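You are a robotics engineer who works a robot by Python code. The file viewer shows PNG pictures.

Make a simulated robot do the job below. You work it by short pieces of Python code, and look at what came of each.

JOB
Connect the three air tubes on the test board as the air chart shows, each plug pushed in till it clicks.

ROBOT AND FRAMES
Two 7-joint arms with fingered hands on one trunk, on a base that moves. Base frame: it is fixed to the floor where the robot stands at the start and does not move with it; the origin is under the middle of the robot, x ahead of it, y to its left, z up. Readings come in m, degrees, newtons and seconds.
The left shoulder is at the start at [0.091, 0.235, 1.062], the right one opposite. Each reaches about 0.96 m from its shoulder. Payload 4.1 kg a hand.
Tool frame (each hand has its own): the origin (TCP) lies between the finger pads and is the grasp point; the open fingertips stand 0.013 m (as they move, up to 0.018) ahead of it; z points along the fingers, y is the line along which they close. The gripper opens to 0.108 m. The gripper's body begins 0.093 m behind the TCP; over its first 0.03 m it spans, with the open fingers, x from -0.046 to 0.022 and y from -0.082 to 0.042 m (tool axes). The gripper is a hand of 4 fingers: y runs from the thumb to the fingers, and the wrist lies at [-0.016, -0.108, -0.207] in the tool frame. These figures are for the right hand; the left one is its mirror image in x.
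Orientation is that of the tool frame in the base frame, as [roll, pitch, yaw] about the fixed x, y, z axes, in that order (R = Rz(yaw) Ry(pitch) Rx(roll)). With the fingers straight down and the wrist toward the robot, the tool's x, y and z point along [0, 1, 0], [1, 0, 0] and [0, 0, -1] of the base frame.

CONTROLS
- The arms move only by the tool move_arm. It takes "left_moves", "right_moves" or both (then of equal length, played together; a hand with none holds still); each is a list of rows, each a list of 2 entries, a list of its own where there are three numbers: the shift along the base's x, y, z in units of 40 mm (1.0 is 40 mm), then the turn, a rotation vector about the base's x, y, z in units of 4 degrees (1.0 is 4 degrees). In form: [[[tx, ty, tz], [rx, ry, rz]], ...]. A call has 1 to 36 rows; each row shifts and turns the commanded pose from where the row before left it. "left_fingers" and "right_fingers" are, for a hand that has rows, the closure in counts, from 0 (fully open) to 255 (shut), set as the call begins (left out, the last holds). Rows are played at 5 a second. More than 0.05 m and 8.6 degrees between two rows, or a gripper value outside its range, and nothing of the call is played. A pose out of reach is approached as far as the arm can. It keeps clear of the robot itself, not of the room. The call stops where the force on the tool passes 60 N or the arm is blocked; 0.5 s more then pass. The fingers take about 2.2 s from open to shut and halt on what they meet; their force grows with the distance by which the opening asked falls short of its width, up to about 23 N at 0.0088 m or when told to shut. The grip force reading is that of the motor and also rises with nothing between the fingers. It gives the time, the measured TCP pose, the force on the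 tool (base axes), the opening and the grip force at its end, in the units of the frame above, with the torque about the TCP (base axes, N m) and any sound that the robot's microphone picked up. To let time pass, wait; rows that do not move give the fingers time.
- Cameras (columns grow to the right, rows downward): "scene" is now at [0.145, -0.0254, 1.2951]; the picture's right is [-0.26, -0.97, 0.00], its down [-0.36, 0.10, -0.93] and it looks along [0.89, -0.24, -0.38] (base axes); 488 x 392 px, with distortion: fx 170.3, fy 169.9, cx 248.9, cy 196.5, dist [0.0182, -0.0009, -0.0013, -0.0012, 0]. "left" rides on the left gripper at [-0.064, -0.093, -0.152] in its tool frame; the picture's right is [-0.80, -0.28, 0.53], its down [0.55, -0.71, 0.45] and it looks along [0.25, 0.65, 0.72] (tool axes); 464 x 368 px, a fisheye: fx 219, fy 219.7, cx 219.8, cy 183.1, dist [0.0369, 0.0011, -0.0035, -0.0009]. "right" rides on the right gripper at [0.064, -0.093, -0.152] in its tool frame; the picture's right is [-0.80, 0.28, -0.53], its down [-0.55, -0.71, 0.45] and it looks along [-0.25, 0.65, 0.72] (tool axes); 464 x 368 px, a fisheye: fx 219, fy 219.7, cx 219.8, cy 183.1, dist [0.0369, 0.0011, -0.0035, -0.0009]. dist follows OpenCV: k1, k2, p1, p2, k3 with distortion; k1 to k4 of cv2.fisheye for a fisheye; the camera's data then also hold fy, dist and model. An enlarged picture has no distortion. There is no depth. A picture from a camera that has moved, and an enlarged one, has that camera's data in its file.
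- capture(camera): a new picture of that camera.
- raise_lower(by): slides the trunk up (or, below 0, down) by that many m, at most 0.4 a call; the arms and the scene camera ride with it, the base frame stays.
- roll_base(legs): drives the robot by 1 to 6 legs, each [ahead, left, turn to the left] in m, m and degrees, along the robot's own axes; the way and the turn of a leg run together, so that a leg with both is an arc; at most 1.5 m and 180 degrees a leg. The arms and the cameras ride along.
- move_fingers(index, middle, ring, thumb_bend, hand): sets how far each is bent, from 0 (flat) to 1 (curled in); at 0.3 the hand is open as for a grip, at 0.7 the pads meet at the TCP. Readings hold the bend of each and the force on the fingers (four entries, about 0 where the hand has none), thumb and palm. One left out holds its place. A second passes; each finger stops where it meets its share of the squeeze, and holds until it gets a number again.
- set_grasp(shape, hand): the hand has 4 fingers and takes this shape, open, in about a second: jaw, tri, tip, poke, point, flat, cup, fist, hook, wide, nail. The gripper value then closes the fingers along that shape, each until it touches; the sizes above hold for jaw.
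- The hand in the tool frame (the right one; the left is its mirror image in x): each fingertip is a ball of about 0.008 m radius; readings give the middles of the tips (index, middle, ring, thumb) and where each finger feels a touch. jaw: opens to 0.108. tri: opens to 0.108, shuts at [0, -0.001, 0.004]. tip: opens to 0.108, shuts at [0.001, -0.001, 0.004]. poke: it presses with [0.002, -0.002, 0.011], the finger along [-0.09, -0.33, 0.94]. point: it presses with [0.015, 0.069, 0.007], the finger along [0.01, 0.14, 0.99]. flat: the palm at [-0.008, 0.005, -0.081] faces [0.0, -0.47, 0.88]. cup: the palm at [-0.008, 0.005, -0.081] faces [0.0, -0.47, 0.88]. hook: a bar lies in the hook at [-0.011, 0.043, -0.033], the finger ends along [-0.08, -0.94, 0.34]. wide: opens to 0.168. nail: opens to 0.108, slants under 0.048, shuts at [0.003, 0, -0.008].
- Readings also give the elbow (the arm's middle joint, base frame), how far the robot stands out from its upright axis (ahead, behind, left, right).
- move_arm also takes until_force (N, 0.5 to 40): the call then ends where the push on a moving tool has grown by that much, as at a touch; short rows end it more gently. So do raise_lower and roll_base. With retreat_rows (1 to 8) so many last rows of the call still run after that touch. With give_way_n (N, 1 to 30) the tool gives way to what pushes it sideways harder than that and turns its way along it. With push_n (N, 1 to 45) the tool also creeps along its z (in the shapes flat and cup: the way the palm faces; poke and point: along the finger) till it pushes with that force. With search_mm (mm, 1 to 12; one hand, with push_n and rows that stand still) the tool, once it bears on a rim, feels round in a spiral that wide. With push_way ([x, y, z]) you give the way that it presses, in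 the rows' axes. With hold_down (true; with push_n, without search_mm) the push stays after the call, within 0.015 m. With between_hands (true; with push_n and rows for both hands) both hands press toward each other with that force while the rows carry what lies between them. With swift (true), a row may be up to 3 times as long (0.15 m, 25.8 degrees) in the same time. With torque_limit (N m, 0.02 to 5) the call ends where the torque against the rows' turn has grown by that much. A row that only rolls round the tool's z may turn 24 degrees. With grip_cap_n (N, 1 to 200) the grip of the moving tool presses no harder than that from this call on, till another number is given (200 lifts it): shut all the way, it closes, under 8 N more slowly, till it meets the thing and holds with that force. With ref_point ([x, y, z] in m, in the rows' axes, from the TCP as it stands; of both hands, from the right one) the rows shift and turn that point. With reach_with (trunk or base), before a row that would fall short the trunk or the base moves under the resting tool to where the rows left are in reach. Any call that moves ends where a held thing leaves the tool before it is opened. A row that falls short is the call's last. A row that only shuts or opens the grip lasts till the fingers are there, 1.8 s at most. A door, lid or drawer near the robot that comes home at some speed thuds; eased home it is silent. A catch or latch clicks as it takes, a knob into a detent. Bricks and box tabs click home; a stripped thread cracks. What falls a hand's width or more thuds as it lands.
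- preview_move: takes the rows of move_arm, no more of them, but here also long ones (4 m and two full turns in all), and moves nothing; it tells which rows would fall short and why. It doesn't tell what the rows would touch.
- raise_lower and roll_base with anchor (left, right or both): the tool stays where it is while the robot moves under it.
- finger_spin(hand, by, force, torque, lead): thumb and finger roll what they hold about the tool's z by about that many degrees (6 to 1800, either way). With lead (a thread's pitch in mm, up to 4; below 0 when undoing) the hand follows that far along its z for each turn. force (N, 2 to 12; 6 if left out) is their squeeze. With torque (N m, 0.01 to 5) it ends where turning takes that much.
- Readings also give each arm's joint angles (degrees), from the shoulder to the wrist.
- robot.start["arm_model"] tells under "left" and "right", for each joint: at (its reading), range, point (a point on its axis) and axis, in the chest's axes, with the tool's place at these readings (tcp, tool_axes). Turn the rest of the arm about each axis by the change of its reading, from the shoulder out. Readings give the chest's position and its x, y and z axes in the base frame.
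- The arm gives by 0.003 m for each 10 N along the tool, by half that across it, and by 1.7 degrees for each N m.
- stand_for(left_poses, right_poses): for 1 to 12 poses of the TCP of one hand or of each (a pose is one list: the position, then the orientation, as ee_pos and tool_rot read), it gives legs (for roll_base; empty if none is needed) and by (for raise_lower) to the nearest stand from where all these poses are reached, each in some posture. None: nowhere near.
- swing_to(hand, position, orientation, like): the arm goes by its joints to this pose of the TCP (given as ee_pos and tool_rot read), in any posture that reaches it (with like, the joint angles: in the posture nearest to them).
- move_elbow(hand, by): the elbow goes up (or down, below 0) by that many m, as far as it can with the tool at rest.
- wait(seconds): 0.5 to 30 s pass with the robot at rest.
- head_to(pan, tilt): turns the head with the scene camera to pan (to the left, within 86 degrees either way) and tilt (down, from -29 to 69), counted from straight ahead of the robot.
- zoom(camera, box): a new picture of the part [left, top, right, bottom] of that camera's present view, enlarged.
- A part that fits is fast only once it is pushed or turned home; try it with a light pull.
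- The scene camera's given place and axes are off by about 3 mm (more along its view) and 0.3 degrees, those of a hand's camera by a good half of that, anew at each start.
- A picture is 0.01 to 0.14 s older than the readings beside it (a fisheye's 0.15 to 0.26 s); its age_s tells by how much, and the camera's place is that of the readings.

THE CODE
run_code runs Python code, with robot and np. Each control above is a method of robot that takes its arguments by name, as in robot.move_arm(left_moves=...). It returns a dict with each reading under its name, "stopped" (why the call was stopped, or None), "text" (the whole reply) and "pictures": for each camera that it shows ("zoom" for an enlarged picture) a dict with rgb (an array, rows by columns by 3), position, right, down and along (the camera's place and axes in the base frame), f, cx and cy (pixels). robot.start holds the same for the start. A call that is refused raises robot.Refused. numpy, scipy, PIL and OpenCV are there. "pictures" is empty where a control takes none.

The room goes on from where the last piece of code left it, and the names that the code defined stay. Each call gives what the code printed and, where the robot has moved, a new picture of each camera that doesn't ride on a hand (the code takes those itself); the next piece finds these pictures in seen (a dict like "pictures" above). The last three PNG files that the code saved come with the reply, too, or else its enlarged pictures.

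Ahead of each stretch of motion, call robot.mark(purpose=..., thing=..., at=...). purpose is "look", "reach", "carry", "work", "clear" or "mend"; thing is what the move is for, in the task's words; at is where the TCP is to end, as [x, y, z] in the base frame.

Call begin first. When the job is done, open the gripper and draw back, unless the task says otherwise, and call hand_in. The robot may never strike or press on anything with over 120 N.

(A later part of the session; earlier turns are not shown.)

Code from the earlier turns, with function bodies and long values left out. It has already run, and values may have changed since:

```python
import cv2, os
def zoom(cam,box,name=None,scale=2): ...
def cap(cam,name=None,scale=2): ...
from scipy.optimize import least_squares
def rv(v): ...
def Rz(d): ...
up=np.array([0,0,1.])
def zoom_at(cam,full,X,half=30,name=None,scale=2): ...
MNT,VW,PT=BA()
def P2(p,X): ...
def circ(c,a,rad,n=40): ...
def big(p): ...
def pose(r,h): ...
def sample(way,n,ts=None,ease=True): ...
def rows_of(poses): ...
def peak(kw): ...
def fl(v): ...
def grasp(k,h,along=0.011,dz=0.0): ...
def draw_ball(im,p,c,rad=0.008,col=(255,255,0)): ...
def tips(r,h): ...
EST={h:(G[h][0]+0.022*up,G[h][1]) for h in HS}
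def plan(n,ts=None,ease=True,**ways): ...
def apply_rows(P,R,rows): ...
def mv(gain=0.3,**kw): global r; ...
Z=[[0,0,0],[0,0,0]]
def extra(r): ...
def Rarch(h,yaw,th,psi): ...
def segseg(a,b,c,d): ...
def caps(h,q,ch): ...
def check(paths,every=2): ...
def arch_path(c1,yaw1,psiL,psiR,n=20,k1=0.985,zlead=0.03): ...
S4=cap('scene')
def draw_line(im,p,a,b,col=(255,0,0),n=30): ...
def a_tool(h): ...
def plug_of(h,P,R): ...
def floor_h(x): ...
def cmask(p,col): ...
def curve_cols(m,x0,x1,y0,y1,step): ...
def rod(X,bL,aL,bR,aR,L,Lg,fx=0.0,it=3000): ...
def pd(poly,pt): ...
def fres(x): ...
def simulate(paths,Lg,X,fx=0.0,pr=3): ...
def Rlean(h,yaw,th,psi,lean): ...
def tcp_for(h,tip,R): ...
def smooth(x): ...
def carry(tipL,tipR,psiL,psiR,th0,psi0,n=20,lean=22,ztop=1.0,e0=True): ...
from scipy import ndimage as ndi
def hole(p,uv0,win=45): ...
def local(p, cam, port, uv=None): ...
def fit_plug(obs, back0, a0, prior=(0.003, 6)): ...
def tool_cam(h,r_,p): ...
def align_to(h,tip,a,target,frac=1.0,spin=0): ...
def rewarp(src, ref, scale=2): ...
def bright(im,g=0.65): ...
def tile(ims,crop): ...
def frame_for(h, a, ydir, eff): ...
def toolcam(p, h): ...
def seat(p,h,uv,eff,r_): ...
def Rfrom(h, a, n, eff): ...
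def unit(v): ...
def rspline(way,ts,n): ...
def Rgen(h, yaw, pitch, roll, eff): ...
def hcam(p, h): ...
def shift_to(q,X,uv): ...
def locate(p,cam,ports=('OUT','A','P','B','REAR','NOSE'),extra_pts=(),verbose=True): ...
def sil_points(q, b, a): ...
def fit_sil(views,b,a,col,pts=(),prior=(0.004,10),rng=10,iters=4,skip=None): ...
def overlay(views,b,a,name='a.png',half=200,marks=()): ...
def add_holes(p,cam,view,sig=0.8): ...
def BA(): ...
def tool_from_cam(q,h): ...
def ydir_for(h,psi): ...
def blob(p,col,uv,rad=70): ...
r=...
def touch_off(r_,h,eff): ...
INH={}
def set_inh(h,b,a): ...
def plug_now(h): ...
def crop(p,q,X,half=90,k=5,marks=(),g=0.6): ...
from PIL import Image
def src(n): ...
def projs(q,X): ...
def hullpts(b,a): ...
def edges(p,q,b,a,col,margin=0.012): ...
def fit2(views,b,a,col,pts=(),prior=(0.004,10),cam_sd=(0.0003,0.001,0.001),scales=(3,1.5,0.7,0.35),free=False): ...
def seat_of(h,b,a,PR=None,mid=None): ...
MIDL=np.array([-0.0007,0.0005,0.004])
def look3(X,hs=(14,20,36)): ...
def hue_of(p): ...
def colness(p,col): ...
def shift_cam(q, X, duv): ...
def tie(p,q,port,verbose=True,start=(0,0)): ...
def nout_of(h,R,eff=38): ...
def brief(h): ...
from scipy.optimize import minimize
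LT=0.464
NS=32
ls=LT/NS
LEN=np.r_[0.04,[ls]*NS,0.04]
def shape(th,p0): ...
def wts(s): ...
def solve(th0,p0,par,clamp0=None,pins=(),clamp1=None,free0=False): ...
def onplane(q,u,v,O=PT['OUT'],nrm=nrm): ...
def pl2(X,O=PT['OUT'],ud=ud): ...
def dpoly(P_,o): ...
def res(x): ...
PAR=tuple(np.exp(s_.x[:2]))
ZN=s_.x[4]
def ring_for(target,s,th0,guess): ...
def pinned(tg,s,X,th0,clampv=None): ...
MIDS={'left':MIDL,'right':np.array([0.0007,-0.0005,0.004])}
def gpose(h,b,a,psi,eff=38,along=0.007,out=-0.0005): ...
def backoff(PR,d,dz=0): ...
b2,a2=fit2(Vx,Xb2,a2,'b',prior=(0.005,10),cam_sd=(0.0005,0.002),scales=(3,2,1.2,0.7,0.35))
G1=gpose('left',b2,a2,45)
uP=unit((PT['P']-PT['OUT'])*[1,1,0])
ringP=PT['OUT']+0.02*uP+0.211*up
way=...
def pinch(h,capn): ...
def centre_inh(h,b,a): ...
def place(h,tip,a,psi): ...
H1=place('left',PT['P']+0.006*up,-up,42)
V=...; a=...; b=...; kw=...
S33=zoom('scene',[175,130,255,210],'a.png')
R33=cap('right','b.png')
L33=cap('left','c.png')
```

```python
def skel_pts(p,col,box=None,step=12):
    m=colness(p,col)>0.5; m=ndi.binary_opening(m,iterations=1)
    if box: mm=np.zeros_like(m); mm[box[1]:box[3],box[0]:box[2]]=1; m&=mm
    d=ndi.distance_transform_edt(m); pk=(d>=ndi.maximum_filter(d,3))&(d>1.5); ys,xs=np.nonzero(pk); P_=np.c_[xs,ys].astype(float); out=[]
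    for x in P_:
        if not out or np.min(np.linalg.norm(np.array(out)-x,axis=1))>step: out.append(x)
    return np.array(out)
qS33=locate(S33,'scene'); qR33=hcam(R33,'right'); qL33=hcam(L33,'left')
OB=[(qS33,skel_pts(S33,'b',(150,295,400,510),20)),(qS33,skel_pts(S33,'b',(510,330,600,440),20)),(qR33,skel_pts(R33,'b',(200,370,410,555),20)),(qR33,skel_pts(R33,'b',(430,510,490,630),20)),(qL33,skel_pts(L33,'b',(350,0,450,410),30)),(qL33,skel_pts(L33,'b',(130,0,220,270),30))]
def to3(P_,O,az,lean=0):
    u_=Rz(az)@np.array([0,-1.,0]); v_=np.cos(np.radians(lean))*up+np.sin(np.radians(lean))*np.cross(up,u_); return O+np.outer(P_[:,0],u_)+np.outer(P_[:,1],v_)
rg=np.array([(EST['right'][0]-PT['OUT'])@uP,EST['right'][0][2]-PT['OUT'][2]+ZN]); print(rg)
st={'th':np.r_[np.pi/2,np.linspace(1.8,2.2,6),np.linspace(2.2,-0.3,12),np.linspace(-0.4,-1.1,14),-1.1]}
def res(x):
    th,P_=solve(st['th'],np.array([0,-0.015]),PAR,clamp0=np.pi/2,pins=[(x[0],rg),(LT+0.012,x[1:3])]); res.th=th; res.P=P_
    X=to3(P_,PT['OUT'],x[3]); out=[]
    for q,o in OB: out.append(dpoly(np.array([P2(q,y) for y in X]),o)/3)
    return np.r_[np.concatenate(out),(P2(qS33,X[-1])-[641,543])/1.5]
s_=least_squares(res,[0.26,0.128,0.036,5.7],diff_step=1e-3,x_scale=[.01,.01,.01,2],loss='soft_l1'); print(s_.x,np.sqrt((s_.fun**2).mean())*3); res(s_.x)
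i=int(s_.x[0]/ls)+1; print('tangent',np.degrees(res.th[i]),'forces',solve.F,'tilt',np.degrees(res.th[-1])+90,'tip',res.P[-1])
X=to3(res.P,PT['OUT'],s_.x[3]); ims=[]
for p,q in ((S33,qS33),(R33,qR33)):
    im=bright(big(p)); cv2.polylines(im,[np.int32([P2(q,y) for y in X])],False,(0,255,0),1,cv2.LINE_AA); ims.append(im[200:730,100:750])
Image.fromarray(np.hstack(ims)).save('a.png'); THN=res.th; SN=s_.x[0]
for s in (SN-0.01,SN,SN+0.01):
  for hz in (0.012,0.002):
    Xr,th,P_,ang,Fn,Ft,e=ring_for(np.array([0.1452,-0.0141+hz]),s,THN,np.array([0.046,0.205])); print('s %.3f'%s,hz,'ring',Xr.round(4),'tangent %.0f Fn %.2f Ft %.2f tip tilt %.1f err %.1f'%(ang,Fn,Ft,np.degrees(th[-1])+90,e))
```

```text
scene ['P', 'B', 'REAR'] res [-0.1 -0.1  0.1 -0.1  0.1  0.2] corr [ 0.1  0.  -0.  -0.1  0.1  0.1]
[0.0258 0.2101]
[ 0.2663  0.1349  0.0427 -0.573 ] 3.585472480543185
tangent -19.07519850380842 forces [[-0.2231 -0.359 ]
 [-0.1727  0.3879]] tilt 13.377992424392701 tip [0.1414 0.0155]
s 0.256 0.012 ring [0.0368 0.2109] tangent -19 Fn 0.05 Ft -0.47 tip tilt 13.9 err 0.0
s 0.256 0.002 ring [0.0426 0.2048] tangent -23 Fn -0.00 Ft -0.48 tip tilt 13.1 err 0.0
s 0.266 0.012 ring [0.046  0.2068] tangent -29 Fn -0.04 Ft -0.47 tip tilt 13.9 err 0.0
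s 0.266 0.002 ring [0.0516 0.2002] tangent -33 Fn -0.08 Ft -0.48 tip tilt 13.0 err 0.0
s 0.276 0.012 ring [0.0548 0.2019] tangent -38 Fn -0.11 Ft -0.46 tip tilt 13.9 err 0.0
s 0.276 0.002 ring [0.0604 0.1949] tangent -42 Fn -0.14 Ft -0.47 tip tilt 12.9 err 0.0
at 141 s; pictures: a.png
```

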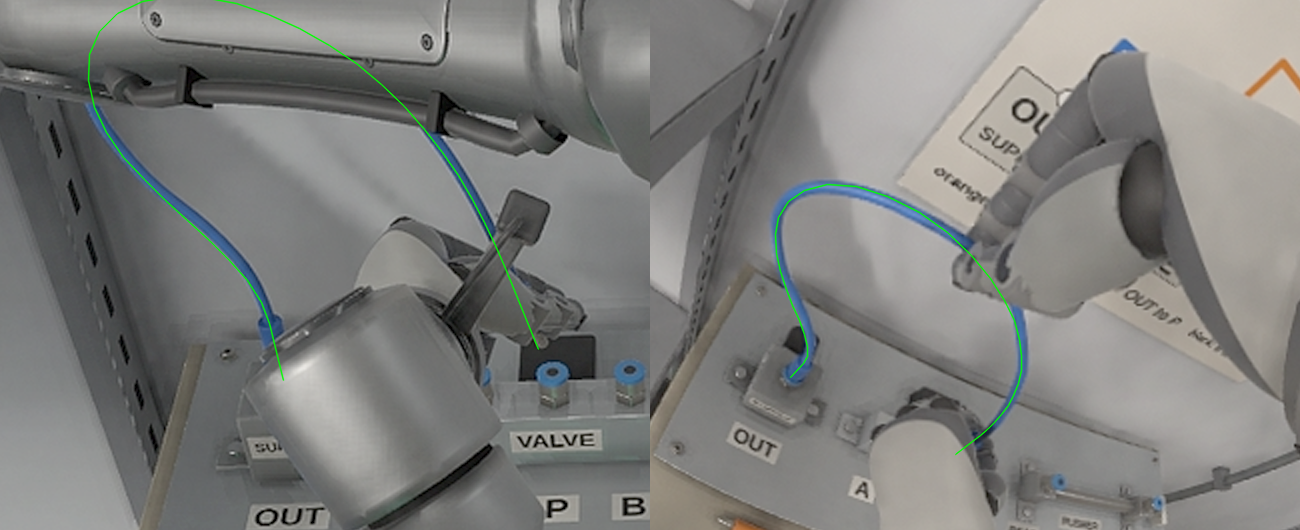

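```python
aP=np.cos(np.radians(13.5))*-up+np.sin(np.radians(13.5))*uP
bP=PT['P']+0.012*up-0.04*aP
G=gpose('left',bP-0.014*up,aP,45,along=0.011)
inn=-unit(G[1][:,2]*[1,1,0]); SB=(G[0]+0.055*inn+0.014*up,G[1])
ring1=PT['OUT']+0.046*uP+(0.2068-ZN+0.002)*up+np.array([0.001,0,0])
print(SB[0],ring1,EST['right'][0])
kw=plan(8,left=[SB],right=[(ring1,Rgen('right',5.5,0,15,0))]); kw={k:[Z]*2+v for k,v in kw.items()}
pl=sample([EST['left'],SB],4); check({'left':pl,'right':sample([EST['right'],(ring1,Rgen('right',5.5,0,15,0))],4)},4)
robot.mark(purpose='mend',thing='second blue plug over P',at=ring1.tolist())
mv(**kw,left_fingers=165); brief('left')
rw=robot.wait(seconds=1.0)
V=look3(bP+0.025*aP,hs=(14,24,36))
ims=[bright(big(p)) for p,q in V]
for im,n in zip(ims,'abc'): Image.fromarray(im).save(n+'.png')
```

```text
[1.329  0.0849 0.9562] [1.362  0.1356 1.1405] [1.3604 0.1558 1.1418]
4 arms 0.101 cam-hand | L 0.051 fore-post | R 0.151 fing-shelf [ 25.  26. -32.  91.  -6. -48. 127.] [ 98.  -1. -92.  47.  53. -58.  82.]
left meas-cmd mm [ 0.1 -0.8  0.9] deg [-0.04 -0.07 -0.12]
right meas-cmd mm [-1.2 -1.3  0.2] deg [ 0.01 -0.1  -0.1 ]
  t 144.7 left pos [1.3291, 0.0841, 0.9571] F [-0.8, 0.6, -0.6] w 0.0376 grip 0.0 touch None | None []
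scene ['P', 'B'] res [-0.1  0.1  0.2 -0.1] corr [ 0.  0. -0. -0.  0. -0.]
at 146 s; pictures: scene, a.png, b.png, c.png
```

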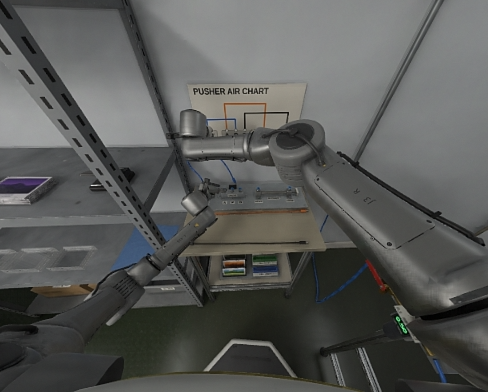

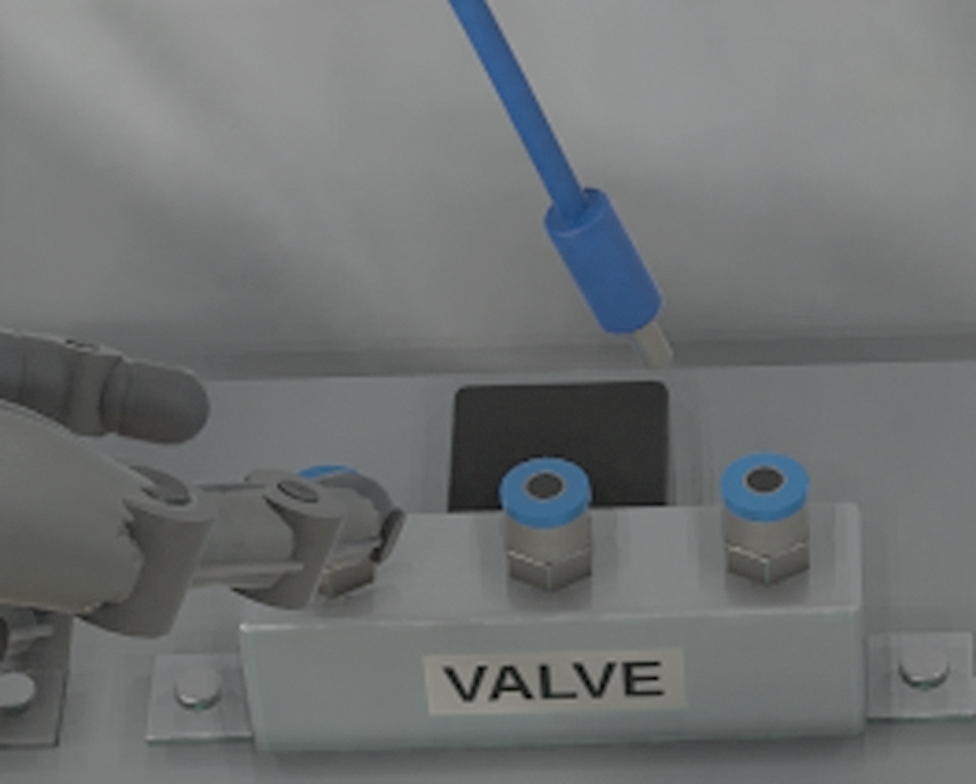

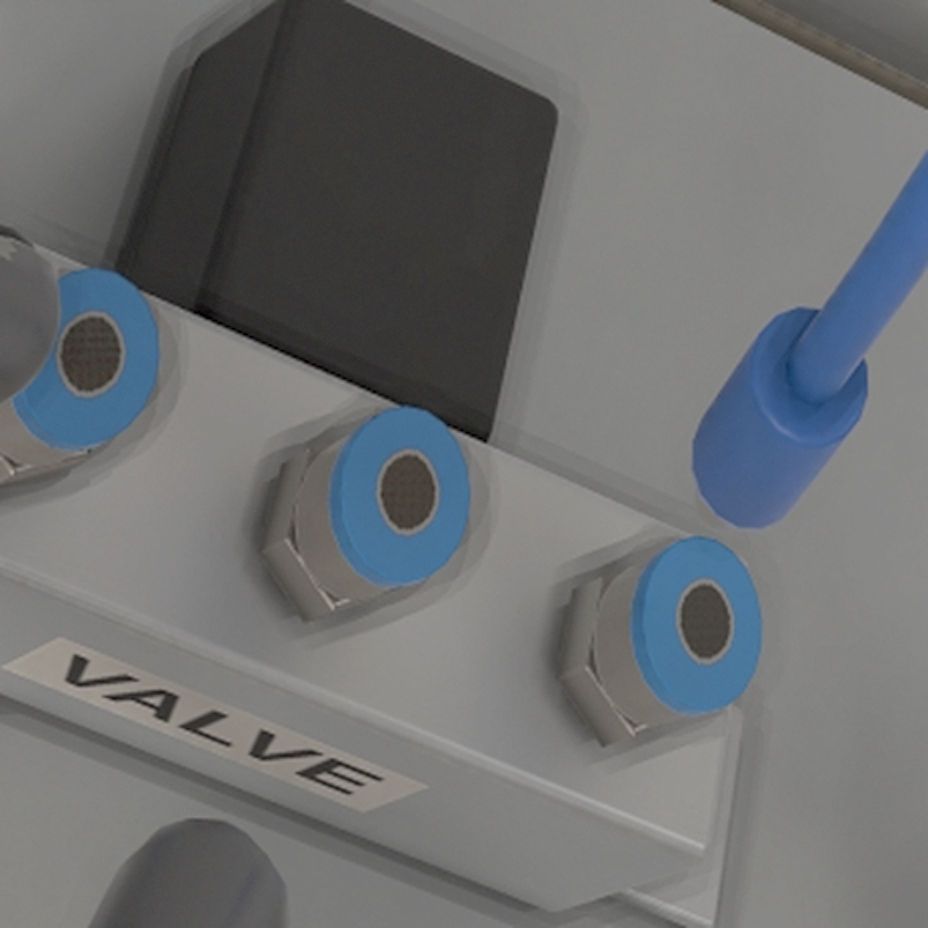

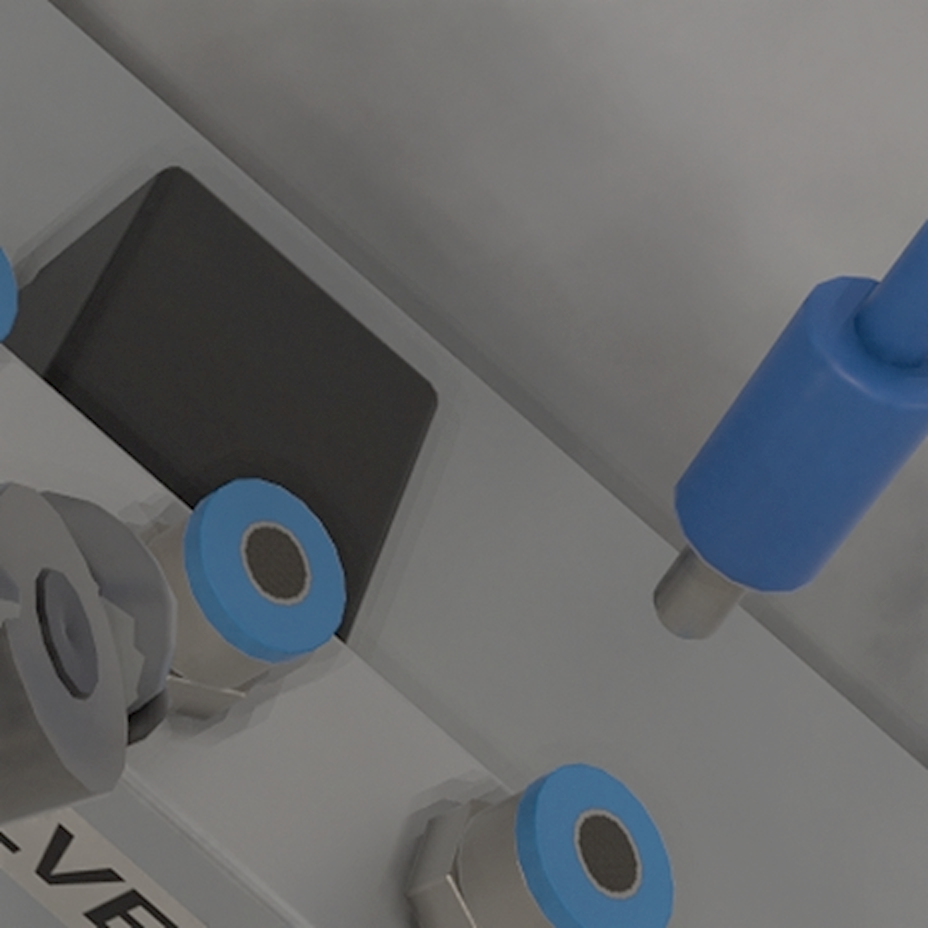

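```python
def tie3(V,port):
    out=[]
    for p,q in V:
        q2,n=tie(p,q,port); out.append((p,q2 if n>60 else q))
    return out
V2=tie3(V,'P')
b,a=fit_plug([(V2[0][1],0,576,212,2),(V2[1][1],0,810,372,3),(V2[2][1],0,885,340,5),(V2[0][1],0.039,657,357,2),(V2[2][1],0.039,686,608,3)],bP,aP,prior=(0.05,20))
b,a=fit2(V2,b,a,'b',prior=(0.005,6),cam_sd=(0.0003,0.0003,0.0004),scales=(2,1.2,0.7,0.35))
nP=np.cross(up,uP)
def rep(b,a,port,u=None):
    u=uP if u is None else u; n=np.cross(up,u); d=(b+0.04*a-PT[port])*1000
    print('tip: along row %.1f, toward wall %.1f, up %.1f | tilt row %.1f wall %.1f'%(d@u,d@n,d[2],np.degrees(np.arcsin(a@u)),np.degrees(np.arcsin(a@n))))
print(nP); rep(b,a,'P'); overlay(V2,b,a,'a.png',230,marks=[PT['P']])
S34=zoom('scene',[175,130,255,210],'b.png'); R34=cap('right','c.png')
```

```text
tie P shift mm [-0.01 -0.29] inl [48, 190] mean d [0.35, 0.05]
tie P shift mm [1.09 0.61] inl [20, 448] mean d [0.55, -0.05]
tie P shift mm [-0.34 -0.25] inl [61, 455] mean d [0.49, -0.0]
res [-0.4 -1.7 -0.1  0.5 -0.5  0.5  1.1  0.2 -0.6 -0.3  0.  -0.4  0.3  0.2  0.2]
fit2 inliers [69, 94, 74] rms mm [0.17, 0.1, 0.09] cam offs [-0.   0.3  0.1 -0.1  0.1 -0.1]
[ 0.995   0.0995 -0.    ]
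tip: along row 23.9, toward wall -0.7, up 28.5 | tilt row 19.3 wall -0.4
at 146 s; pictures: a.png, b.png, c.png
```

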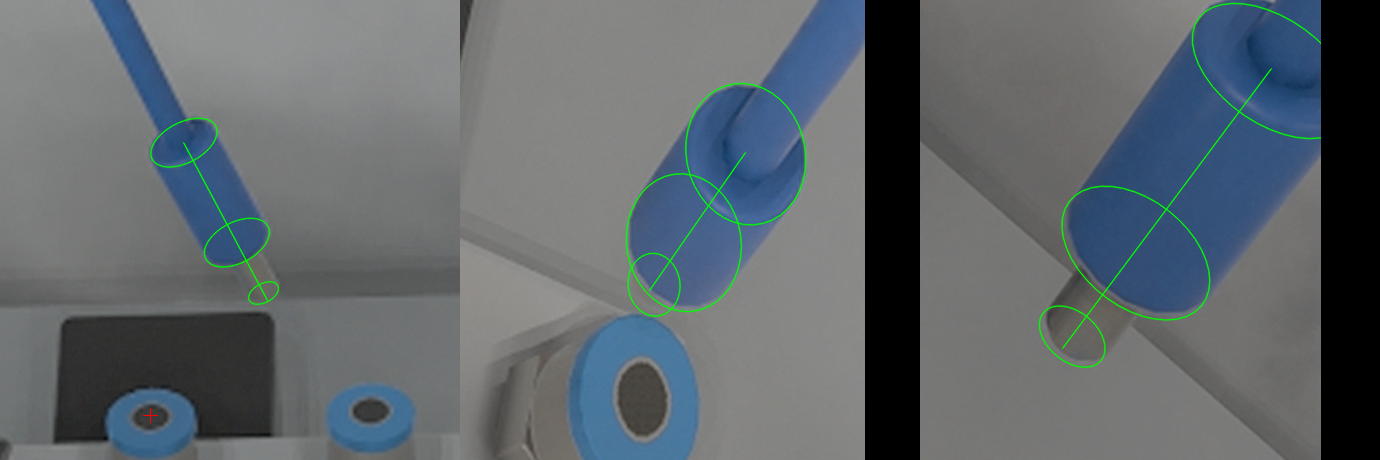

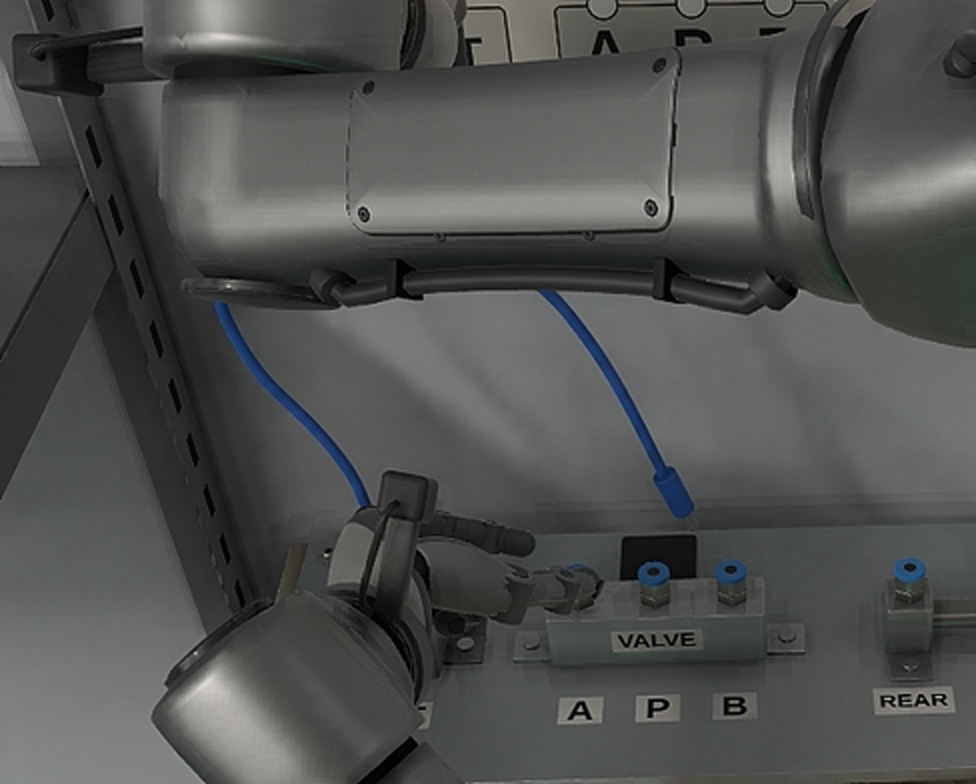

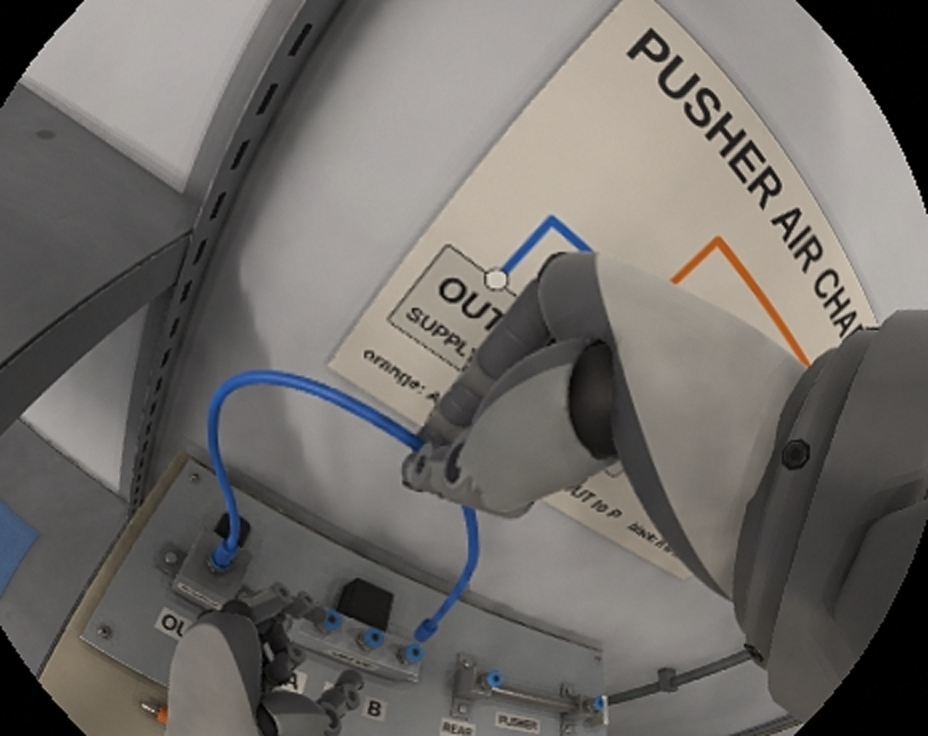

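```python
def solve2(th0,p0,par,clamp0=None,pins=(),angs=(),free0=False):
    B,W=par; m=np.r_[W,[ls]*NS,W]; com=np.r_[0.6,[0.5]*NS,0.4]; aft=m[::-1].cumsum()[::-1]-m; gw=(aft+m*com)*LEN
    k=B/np.r_[ls/2,[ls]*(NS-1),ls/2]; n=NS+2; sc=100.
    mid=np.cumsum(LEN)-LEN/2-0.04
    def wa(s):
        w=np.zeros(n); i=np.searchsorted(mid,s)-1; f=(s-mid[i])/(mid[i+1]-mid[i]); w[i]=1-f; w[i+1]=f; return w
    A=[(wa(s),v,kk) for s,v,kk in angs]   # rotary springs at material points
    def E(x):
        th=x[:n]; d=np.diff(th); e=0.5*(k*d*d).sum()+gw@np.sin(th)+(m.sum()*x[n+1]*0.1 if free0 else 0)
        g=gw*np.cos(th); g[:-1]-=k*d; g[1:]+=k*d
        for w,v,kk in A: e+=0.5*kk*(w@th-v)**2; g=g+kk*(w@th-v)*w
        return e*sc,np.r_[g,0,m.sum()*0.1 if free0 else 0]*sc
    cons=[]
    def lin(i,v): 
        e=np.zeros(n+2); e[i]=1; return dict(type='eq',fun=lambda x:x[i]-v,jac=lambda x:e)
    if not free0: cons+=[lin(n,0),lin(n+1,0)]
    if clamp0 is not None: cons.append(lin(0,clamp0))
    for s,X in pins:
        w=wts(s)*LEN
        cons.append(dict(type='eq',fun=lambda x,w=w,X=X:10*(p0+0.1*x[n:]+[w@np.cos(x[:n]),w@np.sin(x[:n])]-X),
            jac=lambda x,w=w:10*np.array([np.r_[-w*np.sin(x[:n]),0.1,0],np.r_[w*np.cos(x[:n]),0,0.1]])))
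    s_=minimize(E,np.r_[th0,0,0],jac=True,constraints=cons,method='SLSQP',options=dict(maxiter=400,ftol=1e-12))
    x=s_.x; J=np.vstack([np.atleast_2d(c['jac'](x)) for c in cons]); lam=np.linalg.lstsq(J.T,E(x)[1],rcond=None)[0]
    solve2.F=lam[len(lam)-2*len(pins):].reshape(-1,2)*10/sc; solve2.M=[-kk*(w@x[:n]-v) for w,v,kk in A]; solve2.wa=wa
    return x[:n],shape(x[:n],p0+0.1*x[n:])
qS34=locate(S34,'scene'); qR34=hcam(R34,'right')
OB=[(qS34,skel_pts(S34,'b',(150,305,400,500),20)),(qS34,skel_pts(S34,'b',(510,295,700,460),20)),(qR34,skel_pts(R34,'b',(200,360,410,540),20)),(qR34,skel_pts(R34,'b',(430,510,490,615),20))]
rg=np.array([(EST['right'][0]-PT['OUT'])@uP,EST['right'][0][2]-PT['OUT'][2]]); print(rg)
tip2=np.array([(b+0.04*a-PT['OUT'])@uP,(b+0.04*a)[2]-PT['OUT'][2]])
def res(x):
    th,P_=solve2(THN,np.array([0,-0.015]),PAR,clamp0=np.pi/2,pins=[(x[0],rg+x[3:5])],angs=[(x[0],x[1],0.5)]); res.th=th; res.P=P_
    X=to3(P_,PT['OUT'],x[2]); out=[]
    for q,o in OB: out.append(dpoly(np.array([P2(q,y) for y in X]),o)/3)
    return np.r_[np.concatenate(out),(P_[-1]-tip2)/0.0005,(np.degrees(th[-1])+90-19.3)/1,(x[3:5]-[0,0.002])/0.004]
s_=least_squares(res,[0.266,-0.3,5.7,0.001,0.002],diff_step=1e-3,x_scale=[.01,.05,2,.005,.005],loss='soft_l1'); print(s_.x,np.degrees(s_.x[1]),np.sqrt((s_.fun[:-5]**2).mean())*3,s_.fun[-5:]); res(s_.x)
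print('forces',solve2.F,'moment',solve2.M,'tilt',np.degrees(res.th[-1])+90)
X=to3(res.P,PT['OUT'],s_.x[2]); ims=[]
for p,q in ((S34,qS34),(R34,qR34)):
    im=bright(big(p)); cv2.polylines(im,[np.int32([P2(q,y) for y in X])],False,(0,255,0),1,cv2.LINE_AA); ims.append(im[200:730,100:750])
Image.fromarray(np.hstack(ims)).save('a.png'); THN=res.th; XN=s_.x
Rn=zoom('right',[185,195,265,275],'b.png')
```

```text
scene ['P', 'B', 'REAR'] res [-0.1 -0.2 -0.   0.2  0.1  0.1] corr [ 0.   0.  -0.  -0.   0.1  0.1]
[0.0464 0.2119]
[ 0.2748 -0.3312  3.4731  0.0109 -0.0054] -18.97501496494167 4.18813588082238 [-0.2503  0.5207 -1.7556  2.7223 -1.8555]
forces [[-0.4036  0.041 ]] moment [np.float64(0.020430829802130096)] tilt 17.544370498370313
at 146 s; pictures: a.png, b.png
```

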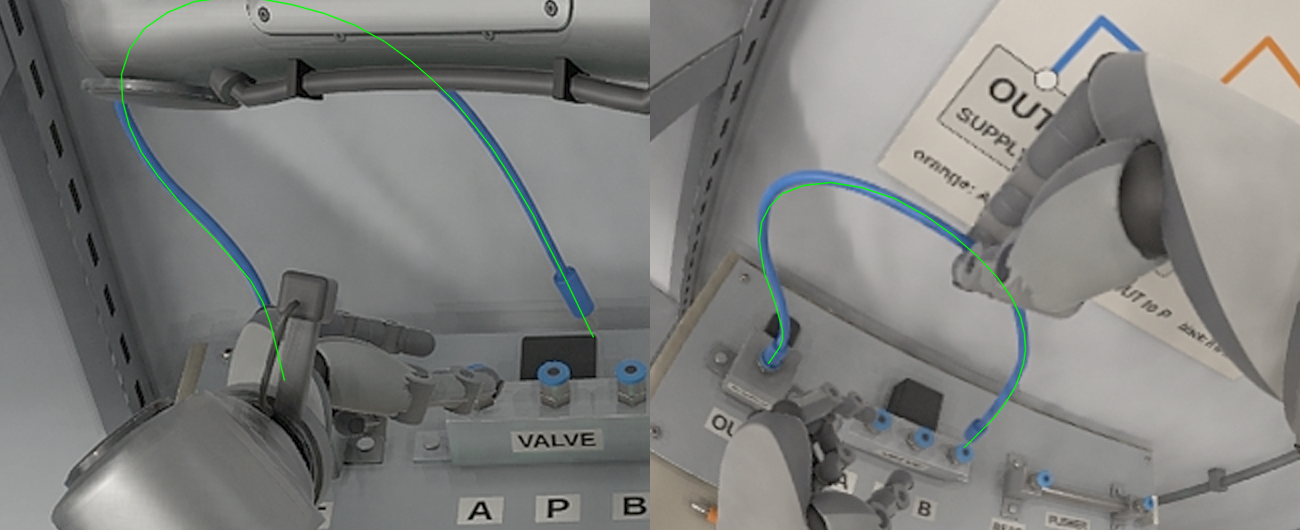

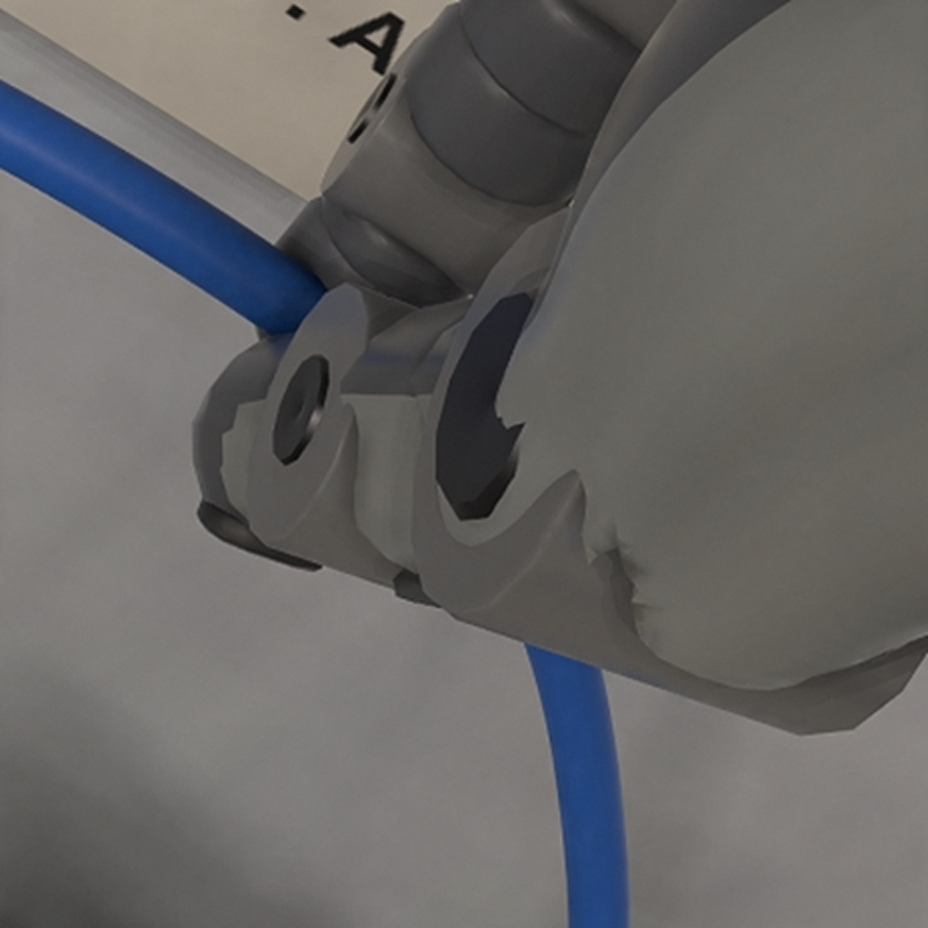

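```python
def ring_pose(tip_target,dth,X=XN,rg=rg,th0=THN,kk=0.5):
    # ring position (plane) that puts the free tip at tip_target when the ring is tipped by dth
    p=rg+X[3:5]; th=th0
    for i in range(6):
        th,P_=solve2(th,np.array([0,-0.015]),PAR,clamp0=np.pi/2,pins=[(X[0],p)],angs=[(X[0],X[1]+dth,kk)]); p=p+(tip_target-P_[-1])*0.9
    c,s=np.cos(dth),np.sin(dth); off=np.array([[c,-s],[s,c]])@X[3:5]
    return p-off,np.degrees(th[-1])+90,solve2.F[0],solve2.M[0],P_[:,0].min(),th
tgt=np.array([0.1452,-0.0141+0.007])+(res.P[-1]-tip2)
for d in (0,-10,-20,-25,-30,-40):
    o=ring_pose(tgt,np.radians(d)); print(d,o[0].round(4),'tilt %.1f'%(o[1]+1.8),'F',o[2].round(2),'M %.4f'%o[3],'bulge %.3f'%o[4])
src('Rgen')
d=-25; o=ring_pose(tgt,np.radians(d))
Pr,Rr=EST['right']; Rr2=rv(nP*np.radians(-d))@Rr; print('fingers',Rr[:,2],Rr2[:,2],'tube dir',rv(nP*np.radians(-d))@uP)
Pr2=Pr+(o[0][0]-rg[0])*uP+(o[0][1]-rg[1])*up+0.0005*nP; print(Pr2)
check({'left':[EST['left']]*5,'right':sample([EST['right'],(Pr2,Rr2)],4)},2)
```

```text
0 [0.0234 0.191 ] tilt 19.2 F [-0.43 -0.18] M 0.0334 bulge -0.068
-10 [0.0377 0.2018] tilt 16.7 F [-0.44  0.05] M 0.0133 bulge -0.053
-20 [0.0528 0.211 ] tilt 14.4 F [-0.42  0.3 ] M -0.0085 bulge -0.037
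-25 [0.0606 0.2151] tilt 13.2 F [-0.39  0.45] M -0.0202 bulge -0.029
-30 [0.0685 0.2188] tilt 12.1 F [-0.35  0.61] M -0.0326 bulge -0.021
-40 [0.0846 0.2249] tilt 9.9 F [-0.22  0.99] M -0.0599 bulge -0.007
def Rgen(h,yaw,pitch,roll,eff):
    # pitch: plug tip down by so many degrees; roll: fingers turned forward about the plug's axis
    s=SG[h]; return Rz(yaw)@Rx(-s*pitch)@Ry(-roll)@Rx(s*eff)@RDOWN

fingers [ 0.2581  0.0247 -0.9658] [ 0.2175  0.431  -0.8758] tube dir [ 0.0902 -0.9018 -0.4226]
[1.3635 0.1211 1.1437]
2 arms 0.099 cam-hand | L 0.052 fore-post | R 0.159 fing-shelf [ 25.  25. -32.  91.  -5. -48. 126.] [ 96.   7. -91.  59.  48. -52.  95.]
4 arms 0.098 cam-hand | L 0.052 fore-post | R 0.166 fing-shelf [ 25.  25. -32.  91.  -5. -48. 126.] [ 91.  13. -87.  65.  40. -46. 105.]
at 146 s; pictures: none, as the robot has not moved
```

```python
Pr2=Pr2+0.002*up
robot.mark(purpose='carry',thing='second blue plug over P',at=Pr2.tolist())
mv(**plan(9,right=[(Pr2,Rr2)])); brief('right')
rw=robot.wait(seconds=1.0)
def measure(port,bg,ag,col='b',hs=(14,24,36),search=False):
    global V,V2
    V=look3(bg+0.025*ag,hs=hs); V2=tie3(V,port)
    b,a=fit2(V2,bg,ag,col,prior=(0.02,8),cam_sd=(0.0003,0.0003,0.0004),scales=(8,5,3,2,1.2,0.7,0.35))
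    overlay(V2,b,a,'a.png',230,marks=[PT[port]]); return b,a
b,a=measure('P',PT['P']+0.009*up-0.04*aP,aP); rep(b,a,'P')
```

```text
left meas-cmd mm [ 0.3 -0.6  0.8] deg [ 0.06 -0.09 -0.01]
right meas-cmd mm [-0.9  0.6 -0.3] deg [-0.    0.02 -0.34]
  t 148.1 right pos [1.3626, 0.1217, 1.1454] F [0.8, -0.7, -0.3] w 0.0 grip 8.0 touch None | None []
scene ['P', 'B'] res [-0.1  0.1  0.1 -0.1] corr [-0. -0. -0.  0. -0. -0.]
tie P shift mm [ 0.   -0.29] inl [45, 197] mean d [0.41, 0.06]
tie P shift mm [ 0.42 -0.28] inl [25, 380] mean d [0.53, -0.06]
tie P shift mm [-0.08 -0.34] inl [37, 450] mean d [0.48, -0.0]
fit2 inliers [93, 95, 74] rms mm [0.15, 0.12, 0.18] cam offs [-0.   0.3 -0.  -0.2  0.2  0. ]
tip: along row 4.8, toward wall -0.0, up 11.4 | tilt row 14.3 wall -1.2
at 149 s; pictures: scene, a.png
```

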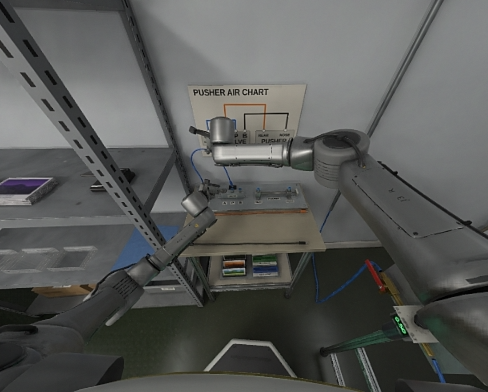

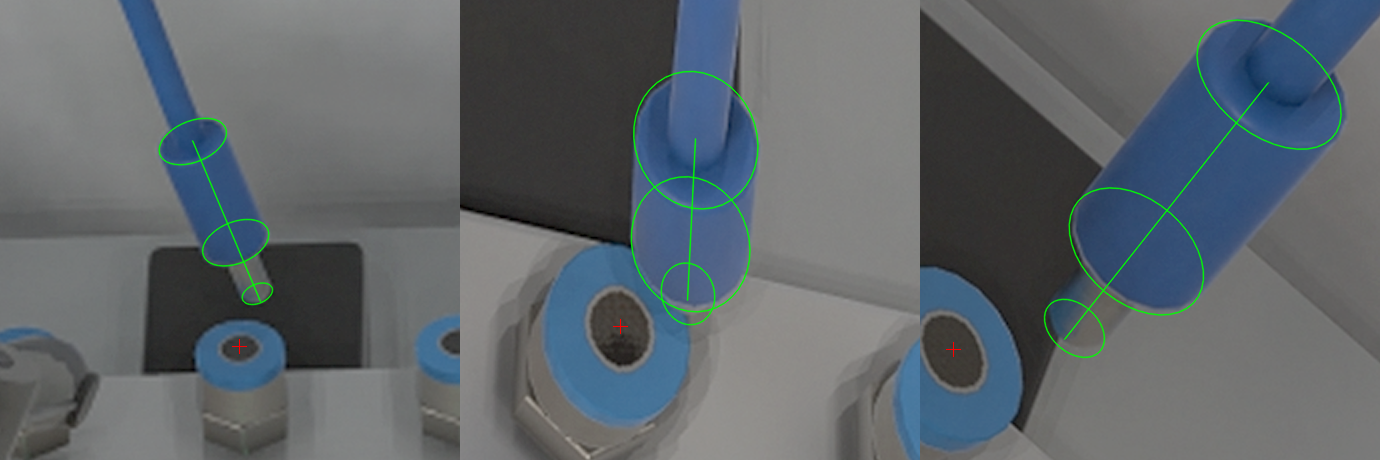

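```python
def lower_in(h,b,a,port,u,aim=0.0004,depth=0.005,n=10,**other):
    Pr,Rr=EST[h]; D=PT[port]+aim*u-(b+0.04*a); D1=D.copy(); D1[2]+=0.003; D2=D-depth*up
    robot.mark(purpose='carry',thing='tube plug into '+port,at=(Pr+D2).tolist())
    kw=plan(n,ts=[0,0.45,0.68,1],**{h:[(Pr+D1,Rr),(Pr+D,Rr),(Pr+D2,Rr)]}); mv(gain=0,**kw); return D2
D=lower_in('right',b,a,'P',uP); brief('right')
b,a=measure('P',b+D,a); rep(b,a,'P')
```

```text
left meas-cmd mm [-0.  -0.4  0.4] deg [-0.05 -0.02 -0.08]
right meas-cmd mm [-1.3 -0.5 -0.3] deg [ 0.1   0.02 -0.14]
  t 151.7 right pos [1.3615, 0.1252, 1.1289] F [-0.4, 0.2, 0.1] w 0.0 grip 7.9 touch None | None []
scene ['P', 'B'] res [-2.2 -2.1  2.2  2.1] corr [ 0.  -0.  -0.6  0.1 -0.2  1.2]
tie P shift mm [-0.34 -0.74] inl [22, 169] mean d [0.3, 0.01]
tie P shift mm [ 0.65 -1.05] inl [0, 312] mean d [0.6, -0.08]
tie P shift mm [-0.02 -0.65] inl [2, 371] mean d [0.51, 0.02]
fit2 inliers [55, 71, 83] rms mm [0.22, 0.16, 0.16] cam offs [ 0.   0.3  0.  -0.2  0.   0. ]
tip: along row -0.3, toward wall -1.5, up -3.3 | tilt row 9.4 wall -2.1
at 152 s; pictures: scene, a.png
```

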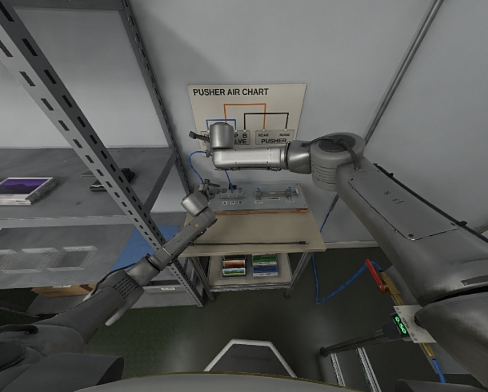

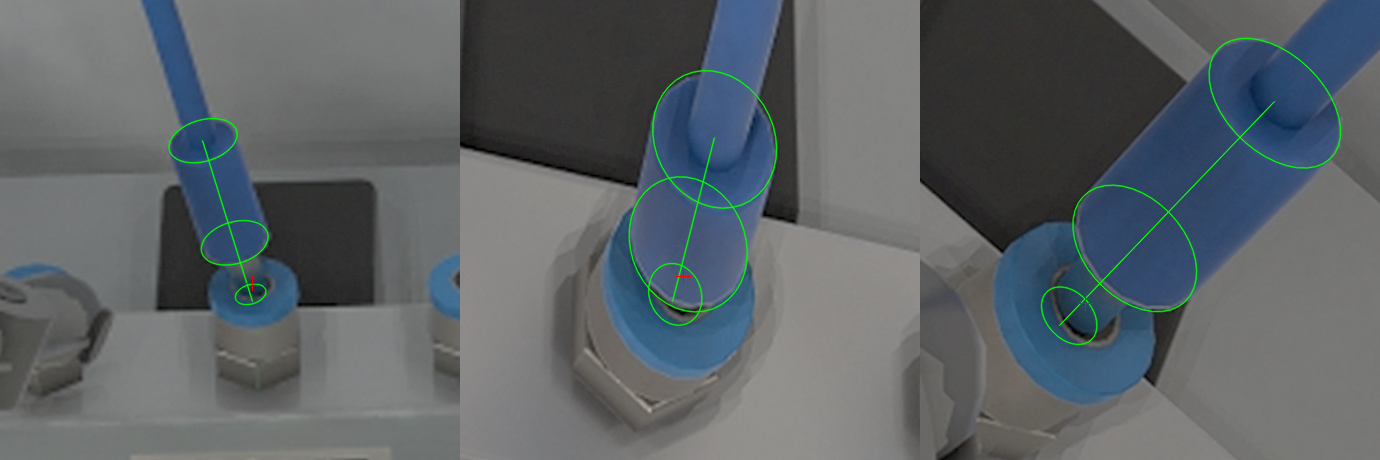

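```python
def come_in(h,b,a,psi,n=7,eff=38,fingers=190,via=None):
    G=gpose(h,b,a,psi,eff=eff,along=0.009,out=0.0)
    robot.mark(purpose='reach',thing='tube plug',at=G[0].tolist())
    way=[G] if via is None else via+[G]
    mv(**plan(n,**{h:way}),**{h+'_fingers':fingers}); brief(h); return G
def seat_look(h,b,a,col,port):
    global V,V2
    V=look3(b+0.015*a,hs=(14,24,36) if h=='left' else (14,36,24)); k=2 if h=='left' else 1
    sd=[0.002,0.002,0.002]; sd[k]=0.0001
    bb,aa=fit2(V,b,a,col,prior=(0.002,2),cam_sd=sd,scales=(2,1.2,0.7,0.35)); print(seat_of(h,bb,aa,mid=MIDS[h]),'shift',((bb-b)*1000).round(1))
    overlay(V,bb,aa,'a.png',230,marks=[PT[port]]); return bb,aa
G=come_in('left',b,a,45)
bL,aL=seat_look('left',b,a,'b','P')
```

```text
left meas-cmd mm [ 0.8 -1.1 -1.4] deg [-0.19 -0.26  0.04]
right meas-cmd mm [-1.4  0.  -0.2] deg [-0.21  0.08 -0.19]
  t 153.6 left pos [1.3677, 0.0432, 0.9421] F [-0.2, 0.1, 0.4] w 0.0299 grip 0.1 touch None | None []
scene ['B'] res [-0. -0.] corr [-0. -0. -0.  0. -0.  0.]
fit2 inliers [42, 44, 56] rms mm [0.14, 0.2, 0.11] cam offs [ 1.4  0.7  1.8  0.5 -0.  -0. ]
{'along': np.float64(11.7), 'out': np.float64(-1.6), 'y': np.float64(0.8), 'eff': np.float64(39.6), 'roll': np.float64(-0.1)} shift [-0.7  1.9  1.9]
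at 154 s; pictures: scene, a.png
```

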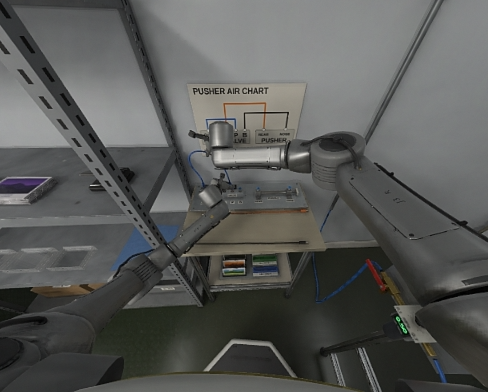

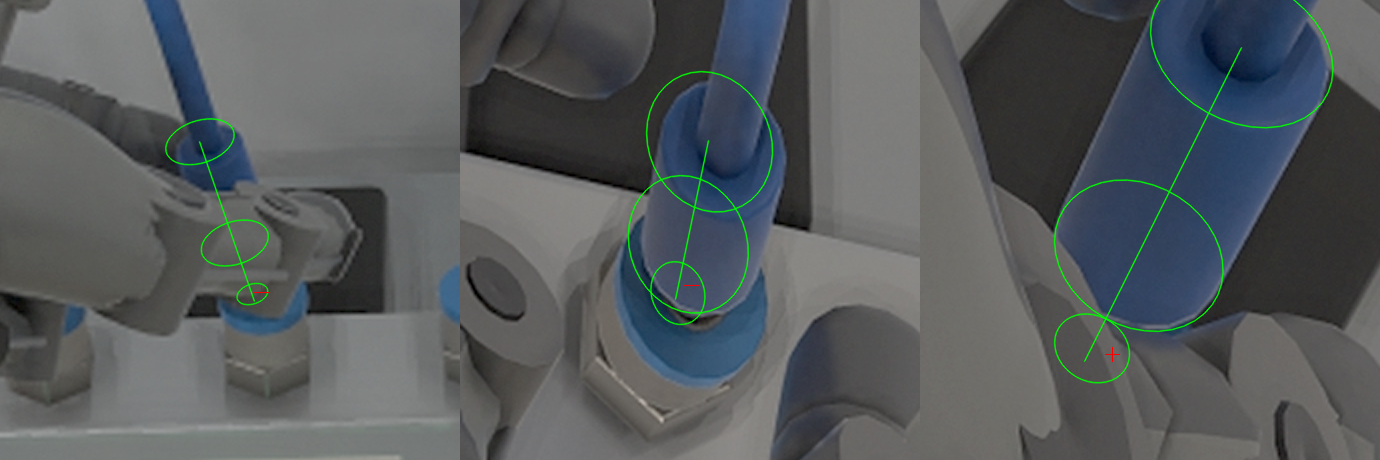

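```python
def push_home(h,bL,aL,b,a,port,psi,eff=38,ring=True):
    o='right' if h=='left' else 'left'
    G=gpose(h,bL,aL,psi,eff=eff,along=0.0095,out=-0.0003); d=G[0]-EST[h][0]; print('adjust',(d*1000).round(1))
    if np.linalg.norm(d)>0.0012:
        robot.mark(purpose='reach',thing='tube plug in '+port,at=G[0].tolist())
        mv(gain=0,**plan(2,**{h:[G]}),**{h+'_fingers':203})
    mv(gain=0,**{h+'_moves':[Z]*2,h+'_fingers':255},grip_cap_n=8); brief(h)
    if r[h+'_gripper_width']<0.003 or r[h+'_gripper_width']>0.0125: print('no grip'); return False
    g=b+0.0095*a; lat=PT[port]-g; lat[2]=0; dep=PT[port][2]-(b+0.04*a)[2]
    Rv=frame_for(h,-up,ydir_for(h,psi),eff); Gm=EST[h][0]+EST[h][1]@MIDS[h]; dz=0.0085-dep
    robot.mark(purpose='work',thing='push plug into '+port,at=(Gm+lat-(0.015-dep)*up-Rv@MIDS[h]).tolist())
    ways={h:[(Gm+lat-0.002*up-Rv@MIDS[h],Rv),(Gm+lat-dz*up-Rv@MIDS[h],Rv)]}
    if ring: Pr,Rr=EST[o]; ways[o]=[(Pr+lat-0.003*up,Rr),(Pr+lat-0.010*up,Rr)]
    mv(gain=0,**plan(5,ts=[0,0.6,1],**ways)); brief(h)
    if r[h+'_gripper_width']<0.003: print('grip lost'); return False
    mv(gain=0,**{h+'_moves':[Z]+[[[0,0,-0.075],[0,0,0]]]*6+[Z],h+'_fingers':255},grip_cap_n=200,until_force=18); brief(h)
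    return 'snap' in r['text'] or 'click' in r['text']
ok=push_home('left',bL,aL,b,a,'P',45); print(ok)
V=look3(PT['P']+0.012*up)
ims=[bright(big(p))[150:650,250:750] for p,q in V]; Image.fromarray(np.hstack(ims)).save('a.png')
```

```text
adjust [-0.6  1.8  1.8]
left meas-cmd mm [-0.6 -0.2  0.6] deg [-0.1   0.12  0.  ]
right meas-cmd mm [-1.  -0.1 -0. ] deg [-0.15  0.06 -0.14]
left meas-cmd mm [-0.6 -0.3  0.6] deg [-0.1   0.12  0.  ]
right meas-cmd mm [-1.  -0.1 -0. ] deg [-0.15  0.06 -0.14]
  t 156.4 left pos [1.366, 0.0455, 0.9454] F [-0.7, 0.0, -0.1] w 0.0087 grip 8.5 touch [[-0.0009, 0.005, 0.0042], None, None, [-0.0002, -0.0076, 0.0029]] | None []
left meas-cmd mm [-0.2 -1.1  0.9] deg [-0.43 -0.04  0.11]
right meas-cmd mm [-2.1  1.9  0.4] deg [-0.15  0.06 -0.14]
  t 157.9 left pos [1.3672, 0.0392, 0.9409] F [0.1, 0.5, 5.1] w 0.0102 grip 8.0 touch [[-0.0015, 0.0056, 0.0042], None, None, [-0.0019, -0.0077, 0.0036]] | None []
left meas-cmd mm [ 0.3 -0.   9.7] deg [-0.53 -0.47  0.04]
right meas-cmd mm [-2.3 -0.  -0.9] deg [ 0.06 -0.01  0.02]
  t 160.0 left pos [1.3677, 0.0403, 0.9317] F [0.3, 2.5, 18.8] w 0.008 grip 23.5 touch [[-0.0011, 0.0061, 0.0041], None, None, [-0.0007, -0.0072, 0.0025]] | None ['heard: snap']
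True
scene ['B'] res [0. 0.] corr [ 0.  0.  0. -0.  0.  0.]
at 160 s; pictures: scene, a.png
```

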